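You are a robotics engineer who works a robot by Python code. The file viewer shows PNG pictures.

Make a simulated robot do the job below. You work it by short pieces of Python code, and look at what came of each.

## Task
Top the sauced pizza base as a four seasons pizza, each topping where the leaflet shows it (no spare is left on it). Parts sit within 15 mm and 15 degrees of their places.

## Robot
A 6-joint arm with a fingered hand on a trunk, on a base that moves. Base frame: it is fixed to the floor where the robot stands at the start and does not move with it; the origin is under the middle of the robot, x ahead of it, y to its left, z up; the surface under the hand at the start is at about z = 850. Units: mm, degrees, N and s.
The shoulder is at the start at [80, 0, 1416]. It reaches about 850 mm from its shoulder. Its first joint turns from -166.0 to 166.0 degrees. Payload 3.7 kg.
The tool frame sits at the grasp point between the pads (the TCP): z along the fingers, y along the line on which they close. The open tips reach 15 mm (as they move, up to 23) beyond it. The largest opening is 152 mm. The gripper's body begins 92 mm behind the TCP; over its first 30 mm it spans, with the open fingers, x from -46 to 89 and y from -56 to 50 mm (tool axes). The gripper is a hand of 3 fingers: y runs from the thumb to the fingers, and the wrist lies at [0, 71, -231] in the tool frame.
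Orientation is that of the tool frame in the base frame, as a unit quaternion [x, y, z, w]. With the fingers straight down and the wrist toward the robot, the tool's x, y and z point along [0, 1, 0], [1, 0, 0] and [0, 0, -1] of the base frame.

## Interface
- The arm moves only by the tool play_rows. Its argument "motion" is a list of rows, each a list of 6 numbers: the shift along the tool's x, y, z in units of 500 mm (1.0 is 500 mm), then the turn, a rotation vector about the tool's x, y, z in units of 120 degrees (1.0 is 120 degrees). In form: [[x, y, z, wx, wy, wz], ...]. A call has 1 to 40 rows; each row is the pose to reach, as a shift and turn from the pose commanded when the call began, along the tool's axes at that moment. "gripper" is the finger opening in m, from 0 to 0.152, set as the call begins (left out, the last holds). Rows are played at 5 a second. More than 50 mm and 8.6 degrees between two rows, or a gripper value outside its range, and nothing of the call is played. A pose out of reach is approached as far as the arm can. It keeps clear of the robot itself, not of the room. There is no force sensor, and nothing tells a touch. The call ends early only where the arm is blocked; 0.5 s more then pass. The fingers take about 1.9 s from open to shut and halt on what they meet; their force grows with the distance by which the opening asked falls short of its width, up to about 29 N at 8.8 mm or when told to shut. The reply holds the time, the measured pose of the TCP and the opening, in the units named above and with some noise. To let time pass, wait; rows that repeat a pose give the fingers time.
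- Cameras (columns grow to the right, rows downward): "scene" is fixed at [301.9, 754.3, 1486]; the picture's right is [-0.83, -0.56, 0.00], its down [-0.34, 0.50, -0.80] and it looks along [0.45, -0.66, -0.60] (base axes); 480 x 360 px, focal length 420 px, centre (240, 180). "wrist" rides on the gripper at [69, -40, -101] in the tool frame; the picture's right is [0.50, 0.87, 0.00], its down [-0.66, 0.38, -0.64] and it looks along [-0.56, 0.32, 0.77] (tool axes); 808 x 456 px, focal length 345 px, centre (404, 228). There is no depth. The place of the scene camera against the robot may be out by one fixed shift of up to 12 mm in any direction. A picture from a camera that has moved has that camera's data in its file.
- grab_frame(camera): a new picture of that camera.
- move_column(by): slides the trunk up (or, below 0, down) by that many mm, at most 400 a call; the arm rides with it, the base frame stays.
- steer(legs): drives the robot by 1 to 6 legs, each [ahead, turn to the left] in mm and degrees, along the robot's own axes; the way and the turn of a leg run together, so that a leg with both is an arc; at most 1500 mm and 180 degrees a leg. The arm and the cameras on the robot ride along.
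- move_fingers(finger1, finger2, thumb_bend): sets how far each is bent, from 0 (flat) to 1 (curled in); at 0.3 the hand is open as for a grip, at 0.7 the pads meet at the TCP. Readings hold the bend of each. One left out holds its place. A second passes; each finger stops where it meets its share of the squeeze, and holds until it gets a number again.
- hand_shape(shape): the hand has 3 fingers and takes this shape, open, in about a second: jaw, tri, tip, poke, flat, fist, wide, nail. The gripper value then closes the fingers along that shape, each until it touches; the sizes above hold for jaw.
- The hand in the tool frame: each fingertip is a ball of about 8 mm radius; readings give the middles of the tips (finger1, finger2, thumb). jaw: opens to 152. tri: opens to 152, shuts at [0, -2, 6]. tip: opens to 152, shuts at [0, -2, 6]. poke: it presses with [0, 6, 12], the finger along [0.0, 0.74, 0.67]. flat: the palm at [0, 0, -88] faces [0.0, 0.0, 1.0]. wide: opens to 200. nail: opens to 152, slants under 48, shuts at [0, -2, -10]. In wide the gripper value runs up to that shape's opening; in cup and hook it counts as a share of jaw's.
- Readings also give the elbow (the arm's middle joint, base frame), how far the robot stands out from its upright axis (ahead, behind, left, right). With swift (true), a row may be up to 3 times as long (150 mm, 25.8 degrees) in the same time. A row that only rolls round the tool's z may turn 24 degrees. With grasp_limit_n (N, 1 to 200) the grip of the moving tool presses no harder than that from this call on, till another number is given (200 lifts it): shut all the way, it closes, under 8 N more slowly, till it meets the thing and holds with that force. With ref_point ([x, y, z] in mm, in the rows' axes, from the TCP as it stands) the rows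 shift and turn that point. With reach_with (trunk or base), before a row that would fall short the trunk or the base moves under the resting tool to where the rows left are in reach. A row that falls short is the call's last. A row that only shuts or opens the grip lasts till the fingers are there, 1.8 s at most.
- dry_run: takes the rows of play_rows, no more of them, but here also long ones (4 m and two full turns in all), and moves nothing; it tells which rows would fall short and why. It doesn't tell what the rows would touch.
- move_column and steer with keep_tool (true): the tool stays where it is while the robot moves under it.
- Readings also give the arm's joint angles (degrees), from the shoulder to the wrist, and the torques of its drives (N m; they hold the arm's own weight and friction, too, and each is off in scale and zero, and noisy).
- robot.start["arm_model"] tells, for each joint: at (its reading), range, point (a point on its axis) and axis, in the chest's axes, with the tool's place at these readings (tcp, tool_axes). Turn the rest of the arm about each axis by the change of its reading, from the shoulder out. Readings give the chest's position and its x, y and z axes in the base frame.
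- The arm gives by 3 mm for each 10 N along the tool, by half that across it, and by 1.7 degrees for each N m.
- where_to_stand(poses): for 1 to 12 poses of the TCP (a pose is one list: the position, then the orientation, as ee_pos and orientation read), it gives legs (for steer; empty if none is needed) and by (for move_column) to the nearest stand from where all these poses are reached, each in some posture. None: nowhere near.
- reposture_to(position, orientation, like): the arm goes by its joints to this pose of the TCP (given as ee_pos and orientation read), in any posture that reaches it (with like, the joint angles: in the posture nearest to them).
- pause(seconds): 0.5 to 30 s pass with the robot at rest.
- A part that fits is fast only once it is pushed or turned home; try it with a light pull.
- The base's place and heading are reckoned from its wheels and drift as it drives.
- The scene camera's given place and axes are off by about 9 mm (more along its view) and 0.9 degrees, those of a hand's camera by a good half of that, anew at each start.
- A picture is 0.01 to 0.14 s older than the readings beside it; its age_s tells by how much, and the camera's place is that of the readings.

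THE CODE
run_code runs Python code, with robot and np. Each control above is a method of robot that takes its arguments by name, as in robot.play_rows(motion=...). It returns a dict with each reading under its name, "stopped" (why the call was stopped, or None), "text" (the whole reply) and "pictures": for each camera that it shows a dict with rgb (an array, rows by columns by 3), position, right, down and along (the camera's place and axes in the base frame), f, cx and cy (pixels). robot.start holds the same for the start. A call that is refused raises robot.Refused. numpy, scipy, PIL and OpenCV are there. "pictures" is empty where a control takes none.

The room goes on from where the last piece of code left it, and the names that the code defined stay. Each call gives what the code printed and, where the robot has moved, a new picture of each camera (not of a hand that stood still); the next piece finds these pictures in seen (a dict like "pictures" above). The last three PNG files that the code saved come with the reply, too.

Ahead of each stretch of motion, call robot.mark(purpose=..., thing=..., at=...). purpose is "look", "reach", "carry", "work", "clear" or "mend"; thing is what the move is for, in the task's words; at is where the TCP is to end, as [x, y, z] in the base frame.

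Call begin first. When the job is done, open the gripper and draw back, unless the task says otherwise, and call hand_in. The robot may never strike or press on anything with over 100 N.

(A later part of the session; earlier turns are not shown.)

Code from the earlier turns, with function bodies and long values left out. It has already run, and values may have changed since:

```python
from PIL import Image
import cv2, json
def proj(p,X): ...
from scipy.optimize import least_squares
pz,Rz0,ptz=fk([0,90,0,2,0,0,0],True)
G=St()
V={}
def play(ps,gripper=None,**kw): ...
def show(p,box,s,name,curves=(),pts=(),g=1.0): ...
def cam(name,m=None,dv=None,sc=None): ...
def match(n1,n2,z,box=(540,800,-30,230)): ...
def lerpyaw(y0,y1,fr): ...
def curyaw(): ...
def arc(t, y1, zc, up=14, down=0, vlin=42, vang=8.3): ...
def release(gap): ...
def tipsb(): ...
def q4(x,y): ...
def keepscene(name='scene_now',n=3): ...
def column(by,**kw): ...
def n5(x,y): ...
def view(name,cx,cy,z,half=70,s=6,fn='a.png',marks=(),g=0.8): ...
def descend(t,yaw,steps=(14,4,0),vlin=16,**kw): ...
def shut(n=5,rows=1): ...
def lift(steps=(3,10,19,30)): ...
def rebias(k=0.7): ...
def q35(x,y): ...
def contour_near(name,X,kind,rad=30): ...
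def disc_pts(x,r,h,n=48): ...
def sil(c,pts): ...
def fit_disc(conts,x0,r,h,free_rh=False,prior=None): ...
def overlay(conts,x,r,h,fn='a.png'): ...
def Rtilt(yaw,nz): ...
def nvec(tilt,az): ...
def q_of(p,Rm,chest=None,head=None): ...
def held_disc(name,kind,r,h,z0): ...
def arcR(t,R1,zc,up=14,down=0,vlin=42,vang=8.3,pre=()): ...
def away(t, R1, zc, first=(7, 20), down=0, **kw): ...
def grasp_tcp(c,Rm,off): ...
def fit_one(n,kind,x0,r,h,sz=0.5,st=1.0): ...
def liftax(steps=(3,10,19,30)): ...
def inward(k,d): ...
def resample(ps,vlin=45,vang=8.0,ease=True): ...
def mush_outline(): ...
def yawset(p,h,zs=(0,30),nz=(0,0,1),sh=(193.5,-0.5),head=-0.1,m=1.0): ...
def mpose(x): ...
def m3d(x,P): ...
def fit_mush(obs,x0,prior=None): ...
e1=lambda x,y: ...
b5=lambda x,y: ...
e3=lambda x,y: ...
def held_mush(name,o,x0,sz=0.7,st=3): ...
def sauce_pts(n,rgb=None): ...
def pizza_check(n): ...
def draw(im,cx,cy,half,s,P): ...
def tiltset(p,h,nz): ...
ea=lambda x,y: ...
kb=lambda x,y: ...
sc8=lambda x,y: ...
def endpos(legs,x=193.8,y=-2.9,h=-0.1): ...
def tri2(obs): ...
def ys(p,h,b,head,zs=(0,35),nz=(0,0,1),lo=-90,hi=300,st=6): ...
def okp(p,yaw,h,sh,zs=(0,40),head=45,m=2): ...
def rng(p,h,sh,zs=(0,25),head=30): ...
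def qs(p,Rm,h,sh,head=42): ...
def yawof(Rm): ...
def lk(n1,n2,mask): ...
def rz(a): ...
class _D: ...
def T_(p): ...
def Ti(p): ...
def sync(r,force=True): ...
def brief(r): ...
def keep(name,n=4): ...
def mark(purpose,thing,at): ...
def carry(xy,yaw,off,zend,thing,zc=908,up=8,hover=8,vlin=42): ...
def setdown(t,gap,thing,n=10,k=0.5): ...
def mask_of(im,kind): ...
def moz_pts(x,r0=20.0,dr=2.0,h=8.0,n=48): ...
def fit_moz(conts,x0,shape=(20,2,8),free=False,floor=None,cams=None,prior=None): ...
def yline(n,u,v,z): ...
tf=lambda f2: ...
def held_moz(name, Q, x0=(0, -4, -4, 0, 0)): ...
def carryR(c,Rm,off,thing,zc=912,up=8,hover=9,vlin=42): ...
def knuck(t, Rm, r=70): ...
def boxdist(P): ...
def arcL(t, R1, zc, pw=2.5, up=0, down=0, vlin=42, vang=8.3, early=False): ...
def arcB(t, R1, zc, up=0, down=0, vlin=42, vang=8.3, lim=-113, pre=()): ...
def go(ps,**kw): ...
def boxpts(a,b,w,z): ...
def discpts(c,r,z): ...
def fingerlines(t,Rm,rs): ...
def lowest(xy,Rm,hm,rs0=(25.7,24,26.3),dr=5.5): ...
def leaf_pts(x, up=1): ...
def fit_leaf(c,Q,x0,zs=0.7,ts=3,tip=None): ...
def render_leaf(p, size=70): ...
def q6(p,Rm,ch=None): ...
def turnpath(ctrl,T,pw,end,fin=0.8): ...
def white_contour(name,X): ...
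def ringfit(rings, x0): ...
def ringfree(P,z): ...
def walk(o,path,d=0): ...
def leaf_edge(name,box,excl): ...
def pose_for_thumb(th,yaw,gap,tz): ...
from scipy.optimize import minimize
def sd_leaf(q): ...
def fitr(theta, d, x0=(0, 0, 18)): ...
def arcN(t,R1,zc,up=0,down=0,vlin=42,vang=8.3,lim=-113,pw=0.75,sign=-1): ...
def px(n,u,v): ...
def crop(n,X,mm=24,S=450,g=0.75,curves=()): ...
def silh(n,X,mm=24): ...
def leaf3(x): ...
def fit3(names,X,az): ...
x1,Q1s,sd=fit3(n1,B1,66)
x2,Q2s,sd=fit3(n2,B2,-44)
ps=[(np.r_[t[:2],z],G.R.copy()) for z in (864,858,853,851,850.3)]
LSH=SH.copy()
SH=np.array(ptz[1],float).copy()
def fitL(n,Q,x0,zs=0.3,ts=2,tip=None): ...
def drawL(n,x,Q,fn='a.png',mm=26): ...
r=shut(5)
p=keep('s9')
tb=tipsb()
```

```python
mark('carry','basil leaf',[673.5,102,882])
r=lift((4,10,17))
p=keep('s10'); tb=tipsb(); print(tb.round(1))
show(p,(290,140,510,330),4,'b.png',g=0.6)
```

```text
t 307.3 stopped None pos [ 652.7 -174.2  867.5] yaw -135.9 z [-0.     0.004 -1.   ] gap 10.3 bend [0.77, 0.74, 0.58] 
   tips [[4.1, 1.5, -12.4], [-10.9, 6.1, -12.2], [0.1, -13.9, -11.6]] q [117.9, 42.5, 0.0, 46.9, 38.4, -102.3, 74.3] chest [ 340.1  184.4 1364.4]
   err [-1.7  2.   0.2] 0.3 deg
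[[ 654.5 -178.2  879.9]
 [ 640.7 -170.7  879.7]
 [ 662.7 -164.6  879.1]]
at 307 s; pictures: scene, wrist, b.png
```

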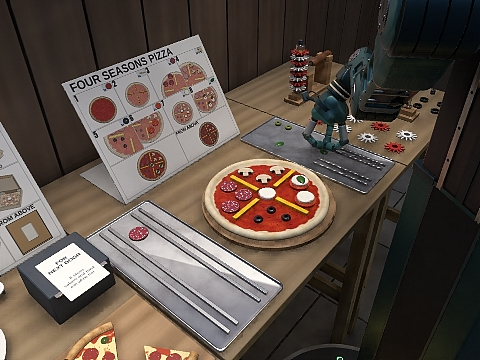

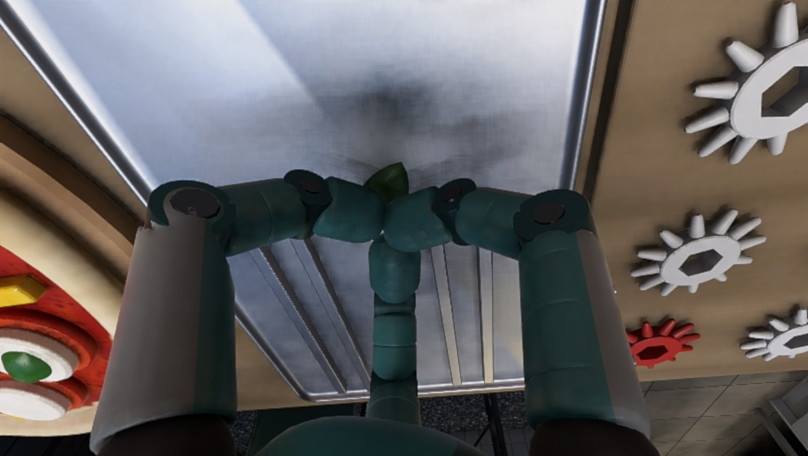

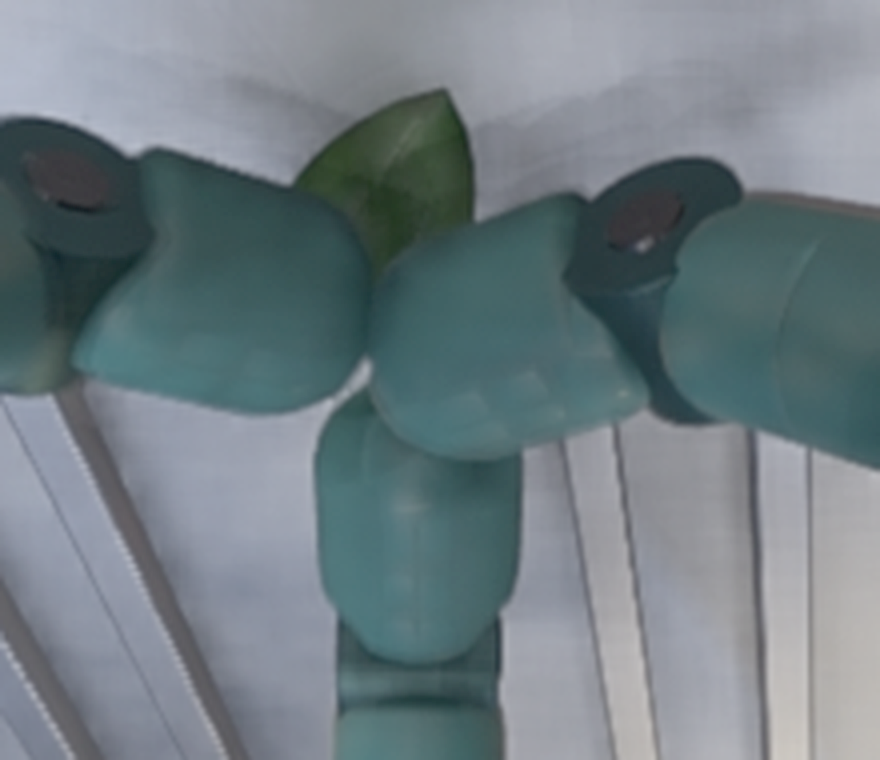

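```python
def dvals(x,tb):
    a=np.radians(x[3]); M=np.array([[np.cos(a),np.sin(a)],[-np.sin(a),np.cos(a)]])
    out=[]
    for t_ in tb:
        uv=M@(t_[:2]-x[:2]); out.append((uv.round(1).tolist(),round(sd_leaf(uv/[1.03,0.97]),1)))
    return out
Q=leaf_edge('s9',np.array((360,172,420,248)),lambda P:((P[:,0]<376)&(P[:,1]>194)&(P[:,1]<232))|((P[:,0]>408)&(P[:,1]>190)&(P[:,1]<223))|((P[:,1]>238)&(P[:,0]>382)))
for z0 in (853.3,855):
    x9,sd=fitL('s9',Q,[657,-175,z0,-50,0,0],ts=8,tip=np.array([290+482/4,140+160/4])); print(x9.round(1),sd)
    tb9=np.array([[659.6,-192.2,863.1],[639.6,-171.2,862.4],[668.2,-164.3,862.6]])+np.r_[(V['s9']['tp'][0]-V['s9']['tcp'])[:2],0]
    print(dvals(x9,tb9))
    if z0<854: drawL('s9',x9,Q,'a.png')
Q=leaf_edge('s10',np.array((358,155,418,200)),lambda P:(P[:,1]>185))
x10,sd=fitL('s10',Q,[657,-175,853.3,-50,0,0],ts=1,tip=np.array([290+444/4,140+88/4])); print(x10.round(1),sd); drawL('s10',x10,Q,'b.png')
Q=silh('s8',np.array([656,-176,854.])); x8,sd=fitL('s8',Q,[657,-175,853.3,-45,0,0]); print(x8.round(1),sd)
```

```text
[ 657.9 -175.1  853.3  -45.     0.9   -1.5] 0.18779382701593791
[([12.3, -11.9], 6.8), ([-16.7, -11.2], 6.6), ([-1.3, 13.9], 4.3)]
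[ 659.1 -175.5  855.   -44.5   -0.6    0.1] 0.18436996906214728
[([11.1, -12.5], 6.7), ([-17.9, -11.6], 7.7), ([-2.3, 13.4], 3.6)]
[ 655.1 -170.5  853.3  -39.5   -0.2   -0.1] 0.23278348026899703
[ 655.8 -177.3  853.4  -46.9    0.2   -1.1] 0.32044005549768256
at 307 s; pictures: a.png, b.png
```

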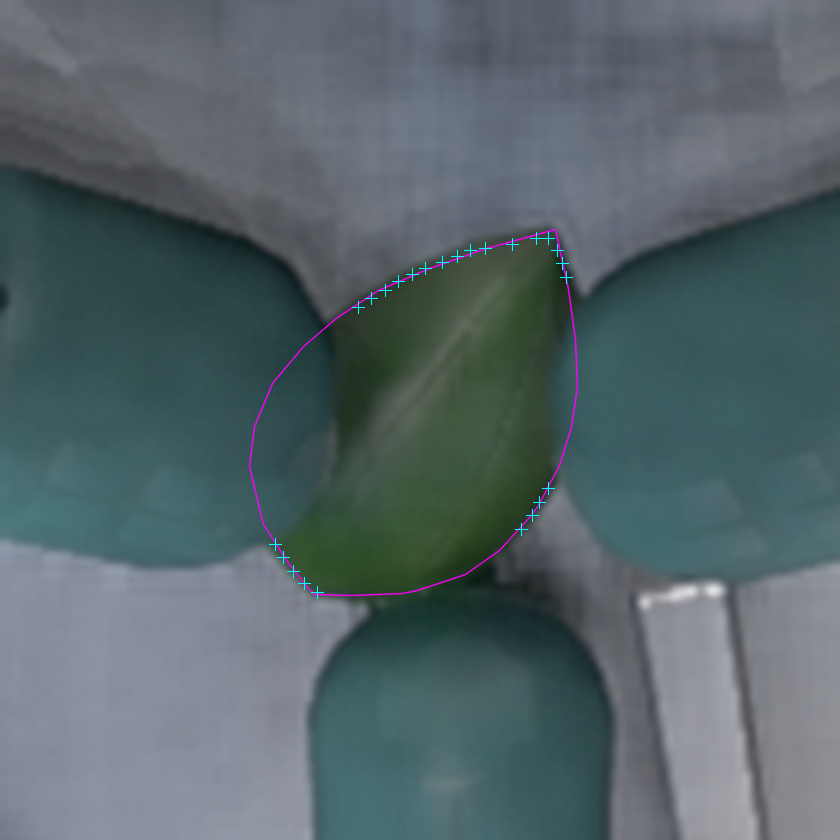

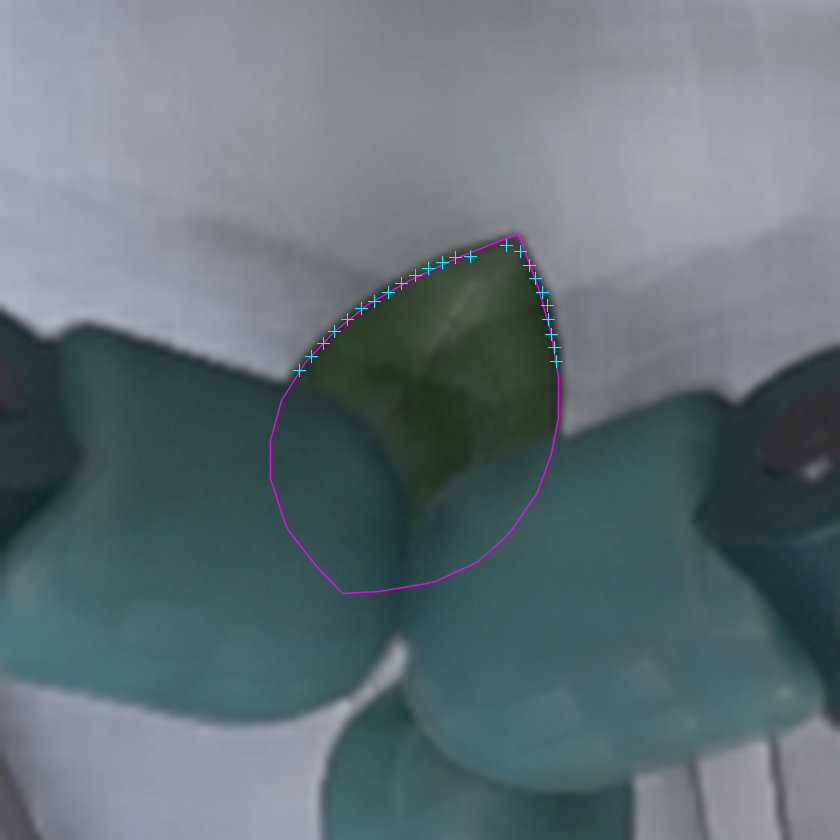

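```python
def leafview(n,x,z,S=11,hp=True):
    c=cam(n); a=np.radians(x[3]); u=np.arange(-20,20,1/S); v=np.arange(16,-16,-1/S)
    U_,V_=np.meshgrid(u,v)
    X=np.stack([x[0]+U_*np.cos(a)-V_*np.sin(a),x[1]+U_*np.sin(a)+V_*np.cos(a),np.full_like(U_,z)],-1).reshape(-1,3)
    uv=proj(c,X).reshape(len(v),len(u),2).astype(np.float32)-0.5
    im=V[n]['rgb'].astype(np.float32)
    if hp:
        im=im+2.5*(im-cv2.GaussianBlur(im,(0,0),1.5))
    o=cv2.remap(im,uv[...,0],uv[...,1],cv2.INTER_CUBIC)
    ref=np.median(o[len(v)//2-40:len(v)//2+40,len(u)//2-80:len(u)//2+80,1]); o=np.clip(o*120/ref,0,255).astype(np.uint8); o=np.ascontiguousarray(o)
    d=np.array([x[0],x[1],z])-np.array(V[n]['position']); el=np.degrees(np.arcsin(-d[2]/np.linalg.norm(d))); az=np.degrees(np.arctan2(d[1],d[0]))-x[3]
    k=np.sin(np.radians(az))/np.tan(np.radians(el))
    for vv in (-10,-5,0,5,10): 
        y=int((16-vv)*S); cv2.line(o,(0,y),(14,y),(255,255,0),1); cv2.line(o,(o.shape[1]-14,y),(o.shape[1],y),(255,255,0),1)
    cv2.putText(o,'%s el%d az%d k=%.2f'%(n,el,(az+180)%360-180,k),(5,16),0,0.55,(255,0,0),2); return o
ims=[leafview(n,x1,853.1) for n in ['J2','J3','A3','F1','H3','H2','G1','D']]+[leafview(n,x2,853.1) for n in ['s1','s3','s4','s5','B','G','G2','I1']]
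Image.fromarray(np.vstack([np.hstack(ims[i:i+4]) for i in (0,4,8,12)])).save('a.png')
```

```text
at 307 s; pictures: a.png
```

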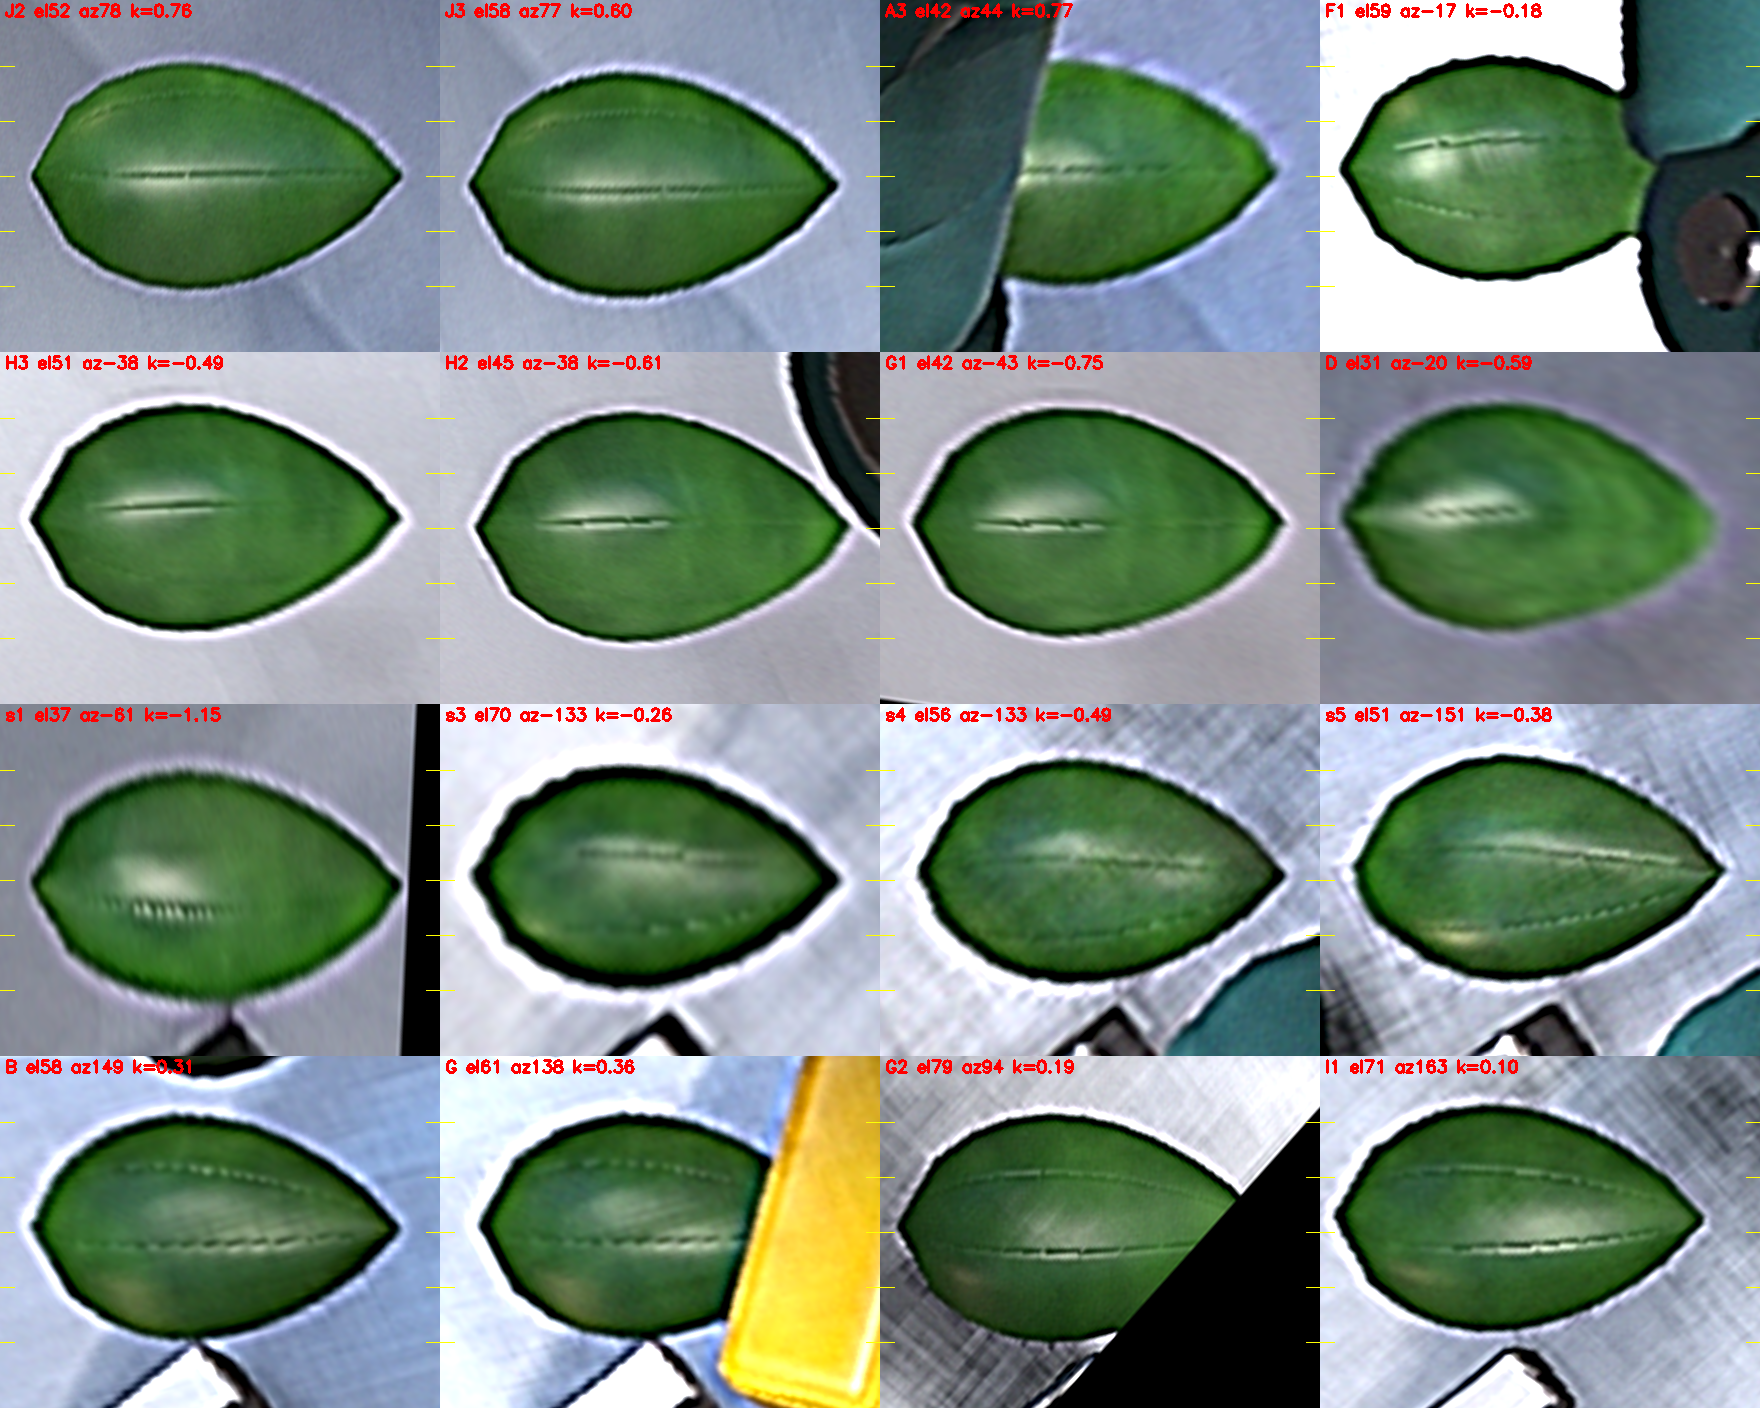

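```python
from scipy.interpolate import PchipInterpolator
wfun=PchipInterpolator(np.array([-16.6,-13.8,-11,-8.3,-5.5,-2.8,0,2.8,5.5,8.3,11,13.8,16.6]),np.array([0,5.2,7.7,9.2,10.0,10.2,9.9,9.2,8.1,6.6,4.8,2.6,0]))
uu=np.linspace(-16.6,16.6,167); ss=np.linspace(-1,1,101)
UG,SG_=np.meshgrid(uu,ss); WG=wfun(UG)
def dome(hmode):
    H=0.55*WG if hmode==0 else 5.6*(WG/10.2)**2
    return np.c_[UG.ravel(),(WG*SG_).ravel(),(H*(1-SG_**2)).ravel()]
def ballc(Pd,c0,dirv,zc,rb=8):
    # ball comes in from outside along -dirv toward c0; returns distance r at first touch, contact point, normal
    rel=Pd[:,:2]-c0; al=rel@dirv; lat=rel@np.array([-dirv[1],dirv[0]]); q=rb*rb-lat**2-(zc-Pd[:,2])**2
    rr=np.where(q>0,al+np.sqrt(np.maximum(q,0)),-99); i=rr.argmax(); C=np.r_[c0+rr[i]*dirv,zc]
    return rr[i],Pd[i],(C-Pd[i])/rb
for hm in (0,):
  Pd=dome(hm)
  for zc in (8.0,8.5):
    print('zc',zc)
    for th in range(0,61,10):
        a=np.radians(th+np.array([0,120,240])); U3=np.c_[np.cos(a),np.sin(a)]; c0=np.zeros(2)
        for it in range(30):
            rs=np.array([ballc(Pd,c0,u,zc)[0] for u in U3]); c0=c0+0.5*((rs-rs.mean())@U3)*2/3
        cs_=[ballc(Pd,c0,u,zc) for u in U3]; P3=np.array([c[1] for c in cs_]); N3=np.array([c[2] for c in cs_])
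        def cost(w):
            X=P3[0]+w[0]*(P3[1]-P3[0])+w[1]*(P3[2]-P3[0]); D=P3-X; D/=np.linalg.norm(D,axis=1)[:,None]
            return np.degrees(np.arccos((D*N3).sum(1))).max()
        m=minimize(cost,[.33,.33],method='Nelder-Mead')
        print(th,'c',c0.round(1),'r %.1f'%rs.mean(),'slopes',np.degrees(np.arccos(N3[:,2])).round(0),'phi needed %.1f mu %.2f'%(m.fun,np.tan(np.radians(m.fun))))
```

```text
zc 8.0
0 c [ 3.1 -0. ] r 15.5 slopes [27. 41. 41.] phi needed 66.9 mu 2.34
10 c [1.9 1. ] r 15.4 slopes [33. 43. 42.] phi needed 59.1 mu 1.67
20 c [-0.2  1.5] r 15.2 slopes [39. 43. 42.] phi needed 52.3 mu 1.29
30 c [-2.2  1.6] r 15.0 slopes [41. 44. 42.] phi needed 49.0 mu 1.15
40 c [-3.8  1.3] r 14.9 slopes [42. 44. 42.] phi needed 48.9 mu 1.15
50 c [-4.9  0.7] r 14.8 slopes [41. 43. 41.] phi needed 49.1 mu 1.15
60 c [-5.3  0. ] r 14.8 slopes [42. 42. 42.] phi needed 48.3 mu 1.12
zc 8.5
0 c [ 2.8 -0. ] r 14.8 slopes [25. 40. 40.] phi needed 68.6 mu 2.56
10 c [1.7 1. ] r 14.8 slopes [32. 41. 40.] phi needed 60.7 mu 1.78
20 c [-0.3  1.5] r 14.6 slopes [38. 41. 40.] phi needed 53.9 mu 1.37
30 c [-2.2  1.5] r 14.4 slopes [39. 42. 40.] phi needed 51.8 mu 1.27
40 c [-3.8  1.3] r 14.3 slopes [40. 41. 40.] phi needed 50.3 mu 1.20
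50 c [-4.9  0.7] r 14.2 slopes [41. 41. 40.] phi needed 51.1 mu 1.24
60 c [-5.3 -0. ] r 14.2 slopes [41. 40. 41.] phi needed 49.7 mu 1.18
at 307 s; pictures: none, as the robot has not moved
```

```python
rebias(0.7)
t=np.array([651.7,-169.5,890.])
mark('mend','basil leaf',[651.7,-169.5,870])
p0=G.p.copy(); r=go([(p0+(t-p0)*s,G.R.copy()) for s in (0.35,0.8,1)])
r=robot.hand_shape(shape='tip'); sync(r,False); brief(r)
keep('s11')
r=play([(G.p.copy(),G.R.copy())],gripper=23,grasp_limit_n=30)
p=keep('s12'); tb=tipsb(); print(tb.round(1))
Q=silh('s11',np.array([655,-171,854.])); x11,sd=fitL('s11',Q,[655,-171,853.3,-40,0,0]); print(x11.round(1),sd)
show(p,(270,100,530,330),4,'b.png',g=0.6)
```

```text
t 308.5 stopped None pos [ 650.9 -170.   891.4] yaw -135.9 z [ 0.001  0.002 -1.   ] gap 0.0 bend [0.75, 0.74, 0.88] 
   tips [[4.8, 3.0, -9.2], [-7.3, 4.1, -8.6], [-0.2, -7.4, -9.7]] q [117.9, 40.4, 0.0, 55.9, 39.5, -107.7, 78.7] chest [ 340.   184.4 1364.4]
   err [-0.8 -0.5  1.4] 0.2 deg
t 309.4 stopped None pos [ 651.  -170.1  891.5] yaw -135.9 z [-0.     0.004 -1.   ] gap 139.8 bend [0.32, 0.33, 0.34] 
   tips [[69.9, 40.3, 7.9], [-67.8, 38.5, 8.4], [0.1, -81.0, 7.0]] q [117.9, 40.5, 0.0, 55.8, 39.5, -107.7, 78.7] chest [ 340.   184.5 1364.4]
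t 312.3 stopped None pos [ 651.  -170.1  891.5] yaw -135.9 z [-0.     0.004 -1.   ] gap 21.0 bend [0.67, 0.67, 0.64] 
   tips [[12.6, 7.1, 5.4], [-13.2, 7.2, 5.3], [-0.3, -18.5, 4.8]] q [117.9, 40.5, 0.0, 55.8, 39.5, -107.7, 78.7] chest [ 340.   184.5 1364.4]
   err [-0.7 -0.6  1.5] 0.3 deg
[[ 654.6 -184.1  886. ]
 [ 636.6 -165.7  886.2]
 [ 664.  -157.   886.8]]
[ 655.7 -170.8  853.3  -41.2    0.6   -0.8] 0.2171184655722631
at 312 s; pictures: scene, wrist, b.png
```

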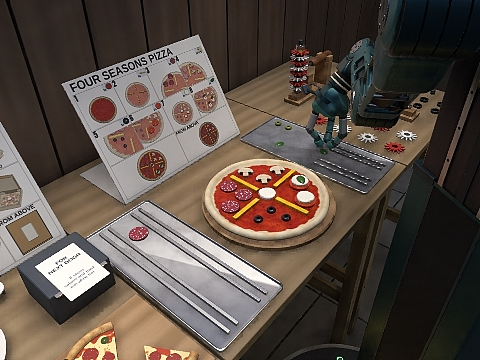

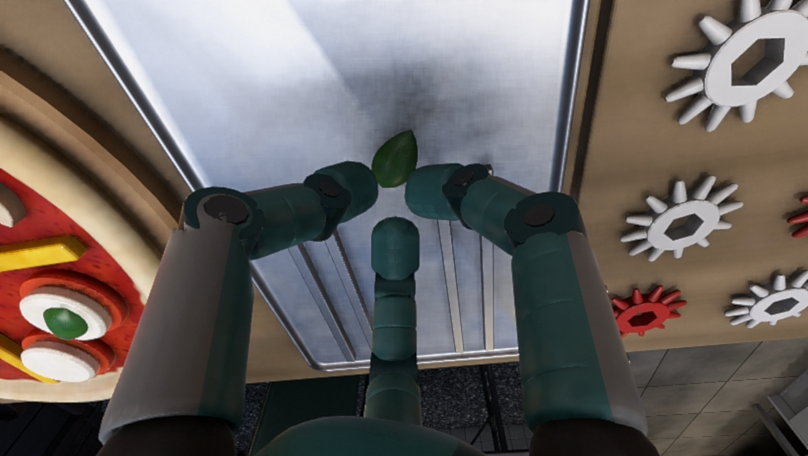

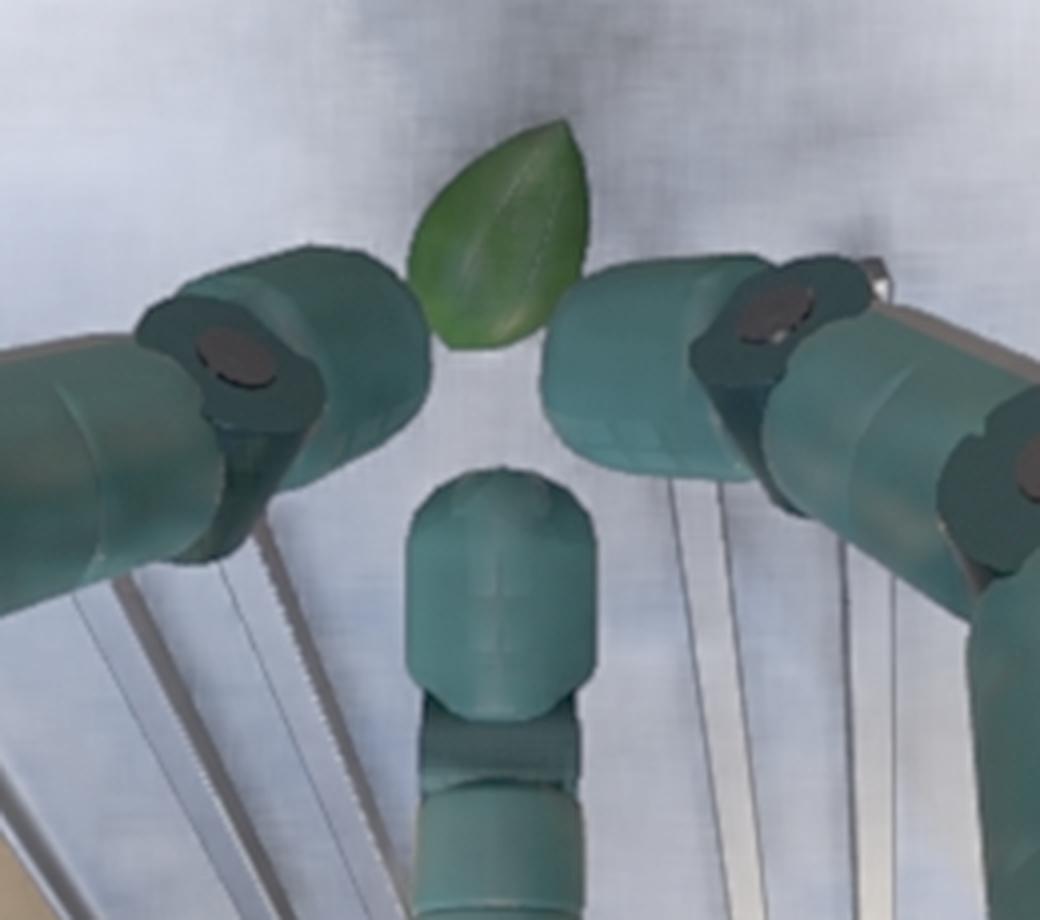

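```python
G.p=G.p+0.7*(V['s12']['tp'][0]*0.5+G.mp*0.5-G.p)
t=np.array([650.2,-172.0,865.3]); p0=G.p.copy()
ps=[(np.r_[t[:2],z],G.R.copy()) for z in (884,875,869,866,865.3)]
r=go(ps,gripper=29)
p=keep('s13'); tb=tipsb(); print(tb.round(1), V['s13']['tp'][0].round(1)); print(r['joint torques'])
Q=leaf_edge('s13',np.array((355,150,430,225)),lambda P:np.zeros(len(P),bool)); x13,sd=fitL('s13',Q,[655,-171,853.3,-40,0,0]); print(x13.round(1),sd,dvals(x13,tb))
show(p,(290,110,510,300),4,'b.png',g=0.6)
```

```text
t 313.8 stopped None pos [ 650.2 -174.1  869.2] yaw -135.9 z [ 0.001  0.002 -1.   ] gap 30.0 bend [0.63, 0.63, 0.62] 
   tips [[18.9, 11.4, 6.0], [-20.1, 11.0, 6.7], [0.1, -23.2, 6.5]] q [118.0, 42.1, 0.0, 47.8, 38.4, -102.8, 74.5] chest [ 340.6  186.7 1363.5]
   err [-0.  -2.1  3.9] 0.2 deg
[[ 655.2 -195.6  863.2]
 [ 628.3 -167.3  862.5]
 [ 666.9 -158.   862.7]] [ 650.7 -173.1  869.2]
[-0.88, 9.5, -0.63, 1.99, 0.0, 0.76, 0.14]
[ 655.7 -171.   853.3  -40.2   -0.2    0.3] 0.1367593671635625 [([15.4, -19.1], 14.6), ([-23.4, -14.8], 13.9), ([0.1, 17.2], 7.8)]
at 314 s; pictures: scene, wrist, b.png
```

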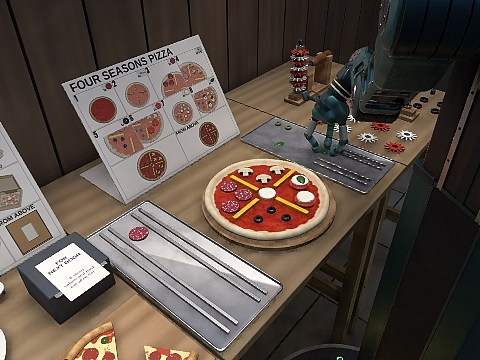

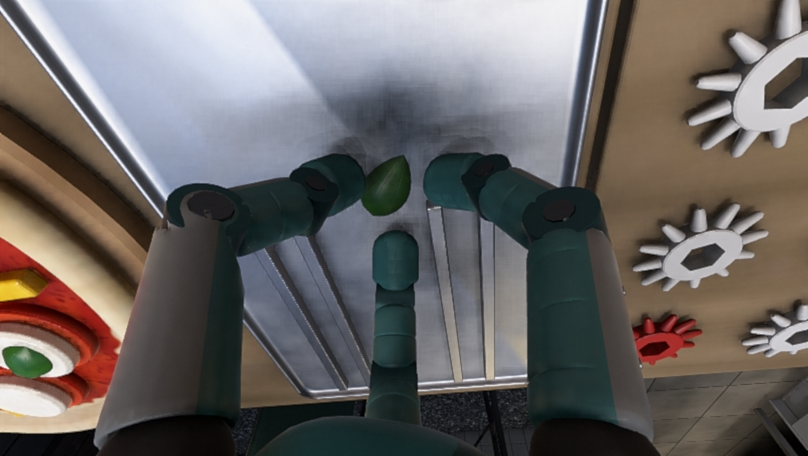

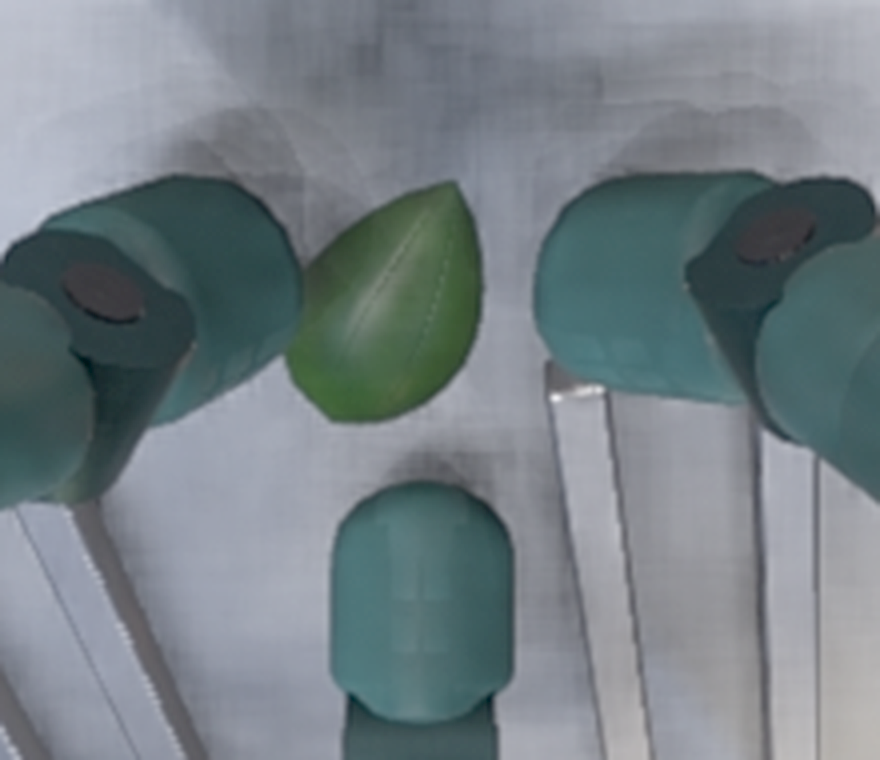

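```python
t=G.p+[1.5,2.3,1.9]
r=play([(t,G.R.copy())]*1,gripper=0,grasp_limit_n=5)
p=keep('s14'); tb=tipsb(); print(tb.round(1), V['s14']['tp'][0].round(1)); print(r['joint torques'])
show(p,(290,110,510,300),4,'b.png',g=0.6)
```

```text
t 314.5 stopped None pos [ 653.7 -171.2  869.2] yaw -136.0 z [ 0.003  0.003 -1.   ] gap 15.2 bend [0.66, 0.66, 0.66] 
   tips [[14.0, 7.7, 5.9], [-13.7, 7.9, 6.1], [-0.1, -15.2, 6.0]] q [117.8, 41.7, 0.0, 48.9, 38.6, -103.1, 75.0] chest [ 340.8  184.6 1363.8]
   err [ 2.  -1.5  2. ] 0.3 deg
[[ 657.9 -186.6  863.3]
 [ 638.5 -166.8  863.1]
 [ 664.6 -160.5  863.3]] [ 652.4 -171.3  869.5]
[0.24, 9.8, -0.19, 2.9, 0.15, 0.35, 0.18]
at 314 s; pictures: scene, wrist, b.png
```

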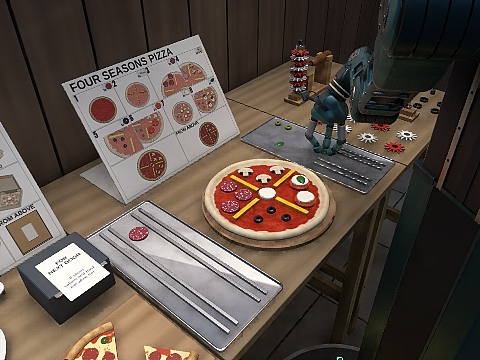

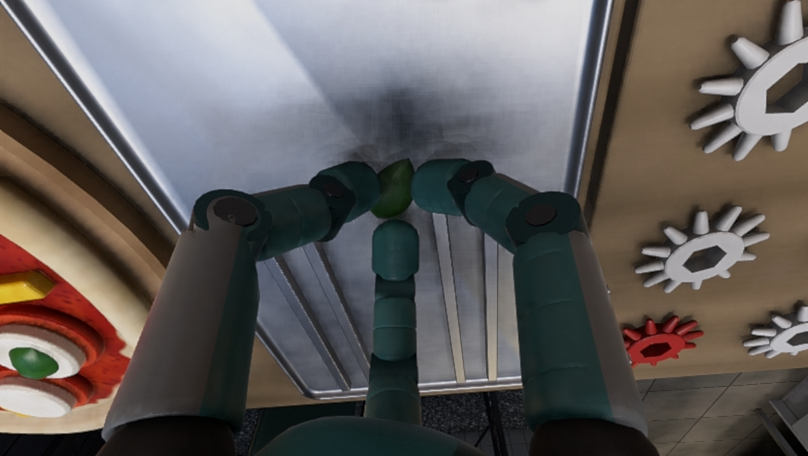

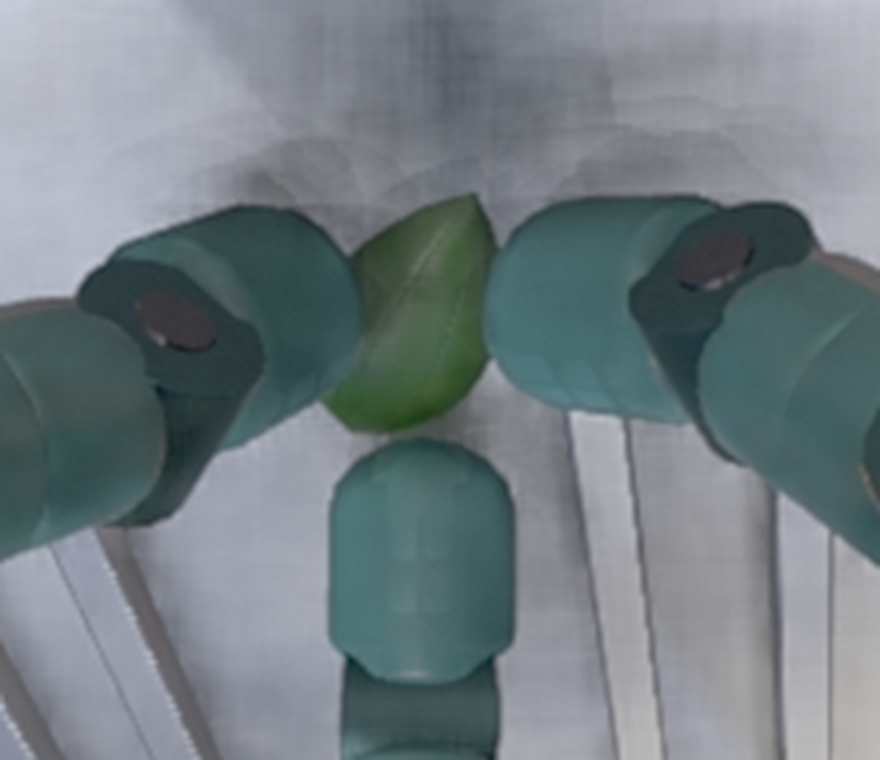

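```python
Q=leaf_edge('s14',np.array((360,150,425,225)),lambda P:((P[:,0]<383)&(P[:,1]>172)&(P[:,1]<211))|((P[:,0]>409)&(P[:,1]>170)&(P[:,1]<202)))
for z0 in (853.3,855):
    x14,sd=fitL('s14',Q,[655,-171,z0,-40,0,0],ts=5); print(x14.round(1),sd,dvals(x14,tb+np.r_[(V['s14']['tp'][0]-V['s14']['tcp'])[:2]*0.5,0]))
c=cam('s14'); cur=[]
for t_ in tb+np.r_[(V['s14']['tp'][0]-V['s14']['tcp'])*0.5]:
    d_=t_-np.array(V['s14']['position']); d_/=np.linalg.norm(d_); e1=np.cross(d_,[0,0,1]); e1/=np.linalg.norm(e1); e2=np.cross(d_,e1)
    an=np.linspace(0,2*np.pi,40); cur.append(proj(c,t_+8*(np.cos(an)[:,None]*e1+np.sin(an)[:,None]*e2)))
show(V['s14'],(320,130,470,290),6,'a.png',curves=cur,g=0.55)
```

```text
[ 655.3 -170.7  853.3  -39.7   -0.3   -3.7] 0.2273822178749574 [([11.7, -11.0], 5.7), ([-15.9, -8.2], 3.9), ([0.2, 13.3], 3.9)]
[ 656.3 -171.1  855.   -39.1   -1.6   -1.7] 0.22517151073884806 [([10.5, -11.5], 5.5), ([-17.0, -8.3], 4.9), ([-0.7, 13.0], 3.4)]
at 314 s; pictures: a.png
```

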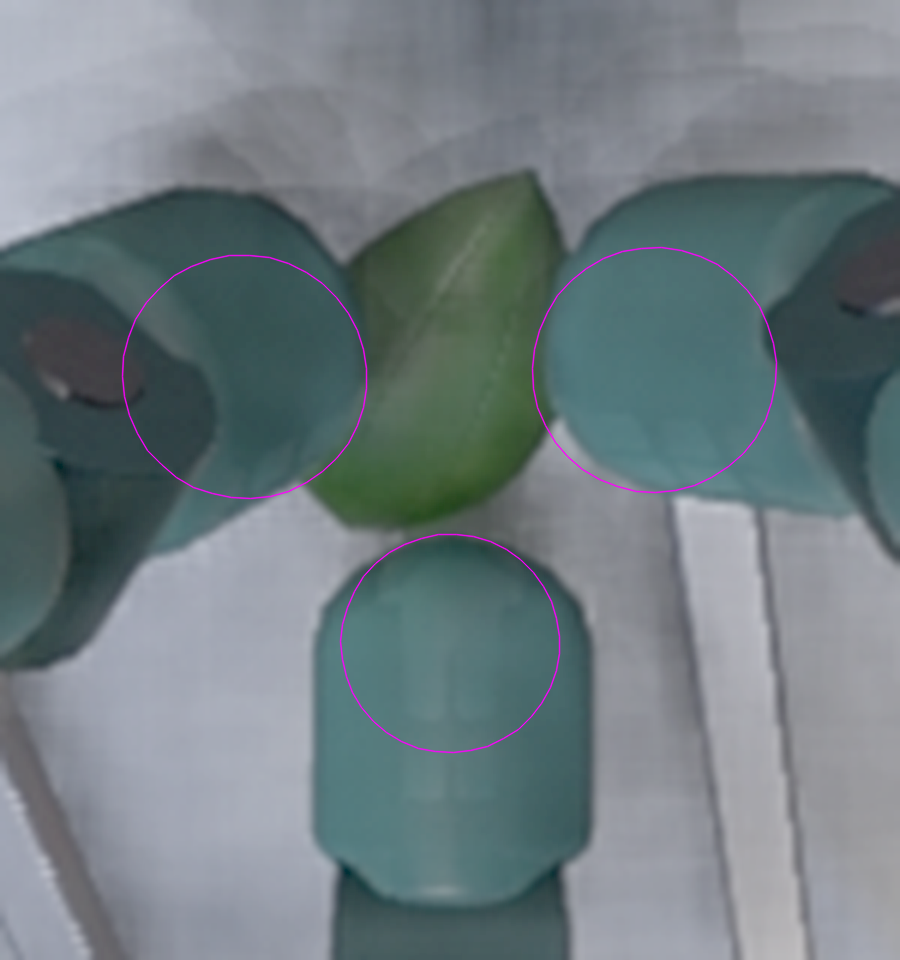

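```python
r=play([(G.p.copy(),G.R.copy())]*2,gripper=0,grasp_limit_n=10)
p=keep('s15'); tb=tipsb(); print(tb.round(1), V['s15']['tp'][0].round(1)); print(r['joint torques'])
show(p,(320,130,470,290),6,'a.png',g=0.55)
```

```text
t 315.2 stopped None pos [ 653.3 -171.1  869.3] yaw -136.0 z [ 0.003  0.003 -1.   ] gap 10.2 bend [0.67, 0.67, 0.68] 
   tips [[12.3, 6.7, 6.4], [-11.9, 6.6, 6.6], [0.0, -11.2, 5.2]] q [117.7, 41.5, 0.0, 49.1, 38.6, -103.1, 75.0] chest [ 340.4  184.5 1363.9]
   err [ 1.6 -1.4  2.1] 0.3 deg
[[ 657.  -184.6  862.9]
 [ 640.3 -167.1  862.7]
 [ 661.4 -163.3  864.2]] [ 652.1 -171.3  869.6]
[-0.79, 9.8, -0.49, 2.86, 0.15, 0.24, 0.21]
at 315 s; pictures: scene, wrist, a.png
```

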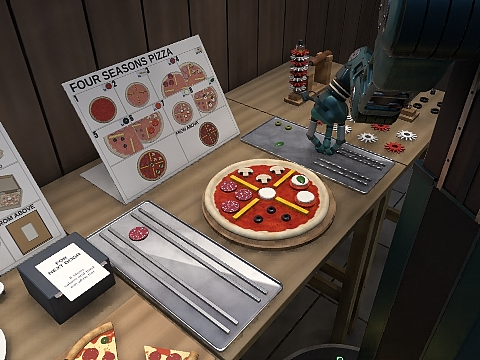

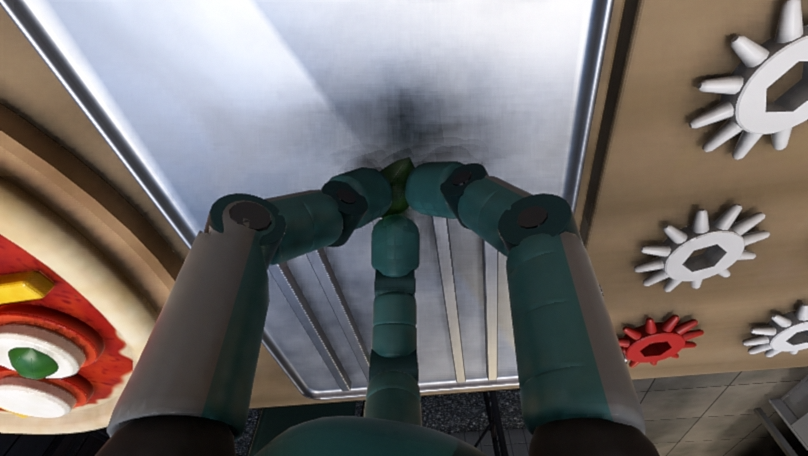

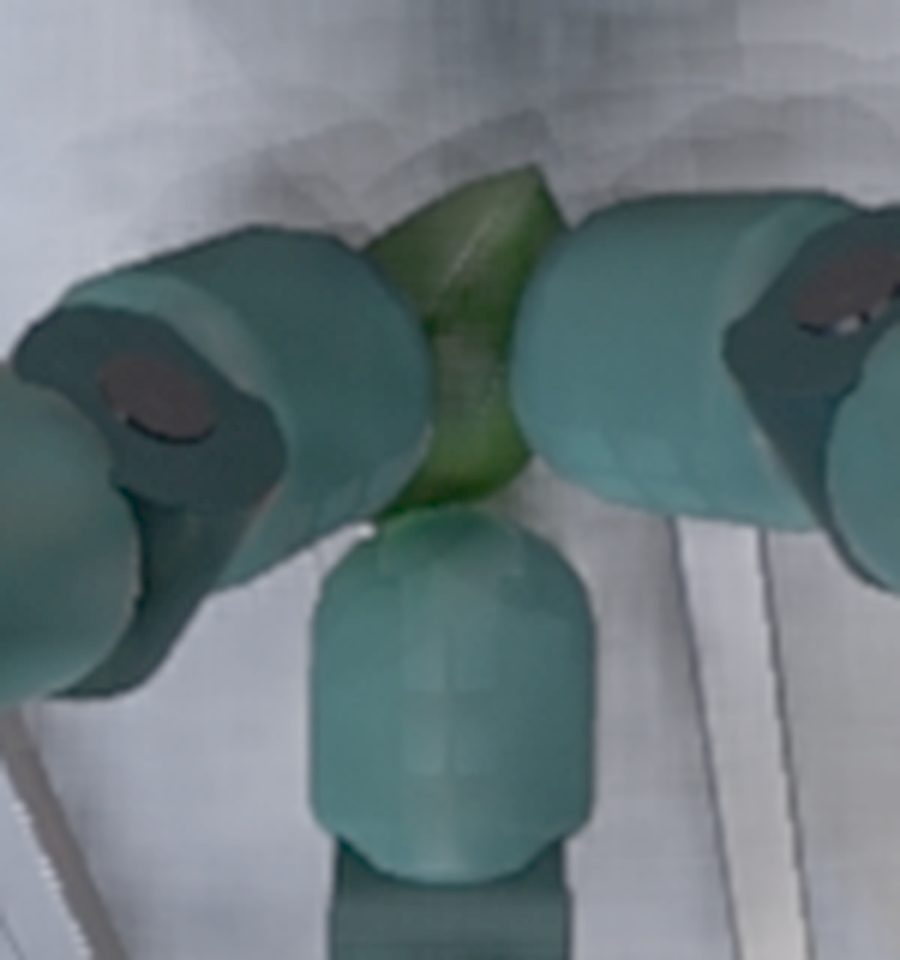

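```python
mark('carry','basil leaf',[673.5,102,898])
r=lift((2,4.5,8,13))
p=keep('s16'); tb=tipsb(); print(tb.round(1), V['s16']['tp'][0].round(1))
show(p,(320,120,470,280),6,'a.png',g=0.55)
```

```text
t 316.5 stopped None pos [ 653.8 -169.4  880.9] yaw -136.0 z [ 0.002  0.004 -1.   ] gap 0.0 bend [0.69, 0.69, 0.7] 
   tips [[6.7, 4.0, 6.9], [-8.2, 4.8, 6.7], [0.4, -8.4, 7.3]] q [117.5, 40.7, 0.0, 53.1, 39.1, -105.5, 77.4] chest [ 340.2  183.3 1364.5]
   err [2.1 0.3 0.7] 0.2 deg
[[ 655.6 -176.9  874. ]
 [ 644.7 -166.8  874.2]
 [ 660.2 -163.8  873.6]] [ 653.2 -168.9  881.3]
at 316 s; pictures: scene, wrist, a.png
```

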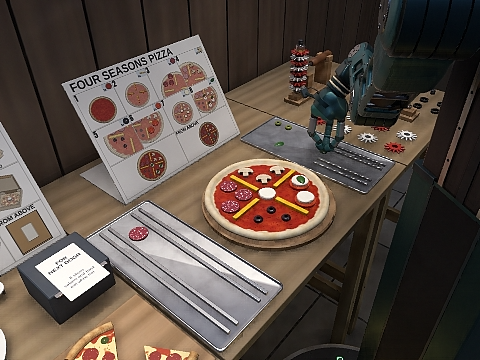

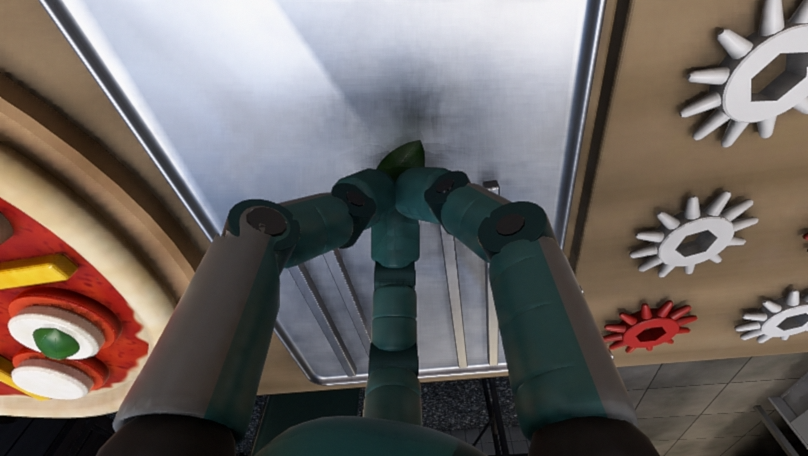

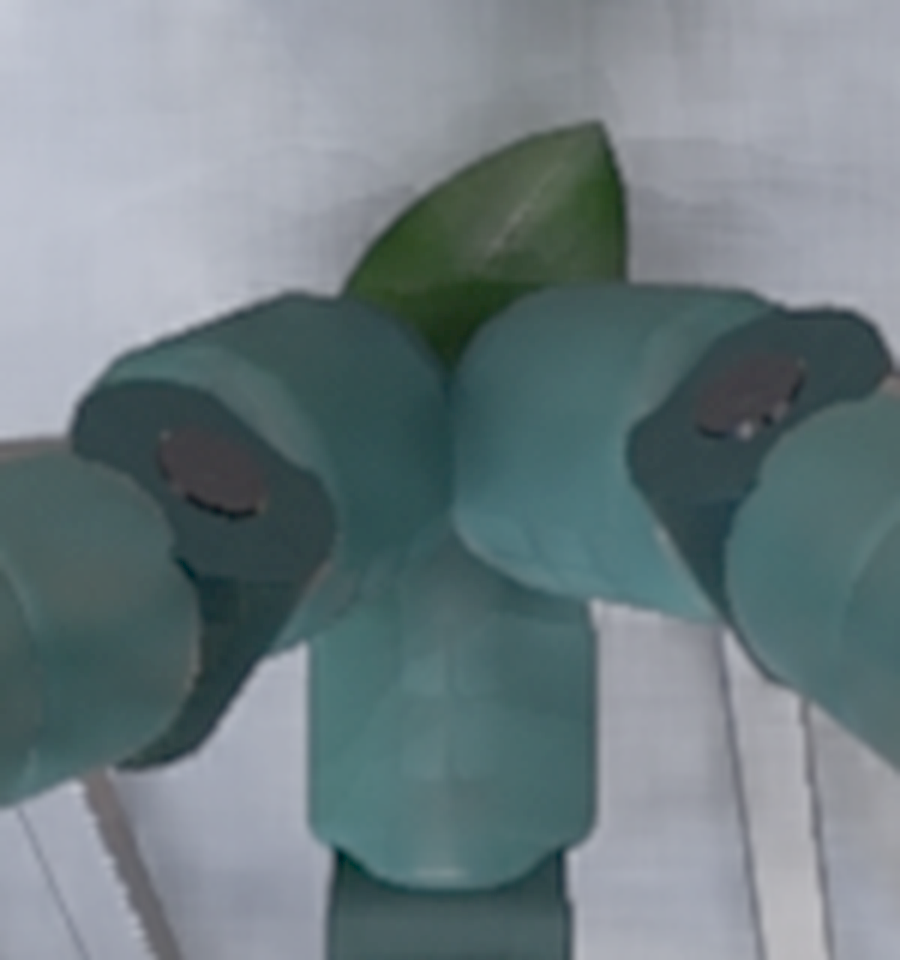

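```python
rebias(0.5)
mark('mend','basil leaf',[653,-173,852])
r=go([(G.p+[0,-1,5],G.R.copy()),(G.p+[0,-2,8],G.R.copy())])
r=robot.hand_shape(shape='nail'); sync(r,False); brief(r)
keep('s17')
Q=silh('s17',np.array([655,-173,854.])); x17,sd=fitL('s17',Q,[655,-173,853.3,-40,0,0]); print(x17.round(1),sd)
drawL('s17',x17,Q)
```

```text
t 317.4 stopped None pos [ 654.4 -173.1  888.2] yaw -136.0 z [ 0.002  0.004 -1.   ] gap 0.0 bend [0.7, 0.7, 0.7] 
   tips [[6.3, 3.0, 6.9], [-5.8, 3.6, 7.3], [-0.2, -6.2, 7.5]] q [117.7, 41.4, 0.0, 53.6, 39.3, -106.6, 78.0] chest [ 340.2  183.3 1364.5]
   err [ 1.6 -1.6 -0.3] 0.2 deg
t 318.3 stopped None pos [ 654.4 -172.8  887.9] yaw -135.9 z [ 0.     0.006 -1.   ] gap 143.3 bend [0.32, 0.31, 0.32] 
   tips [[69.8, 40.6, 8.2], [-71.8, 40.9, 8.1], [0.1, -82.1, 8.0]] q [117.7, 41.3, 0.0, 53.6, 39.3, -106.6, 78.0] chest [ 340.2  183.4 1364.5]
[ 659.1 -173.3  853.3  -45.     0.1   -0.4] 0.20324347338152357
at 318 s; pictures: scene, wrist, a.png
```

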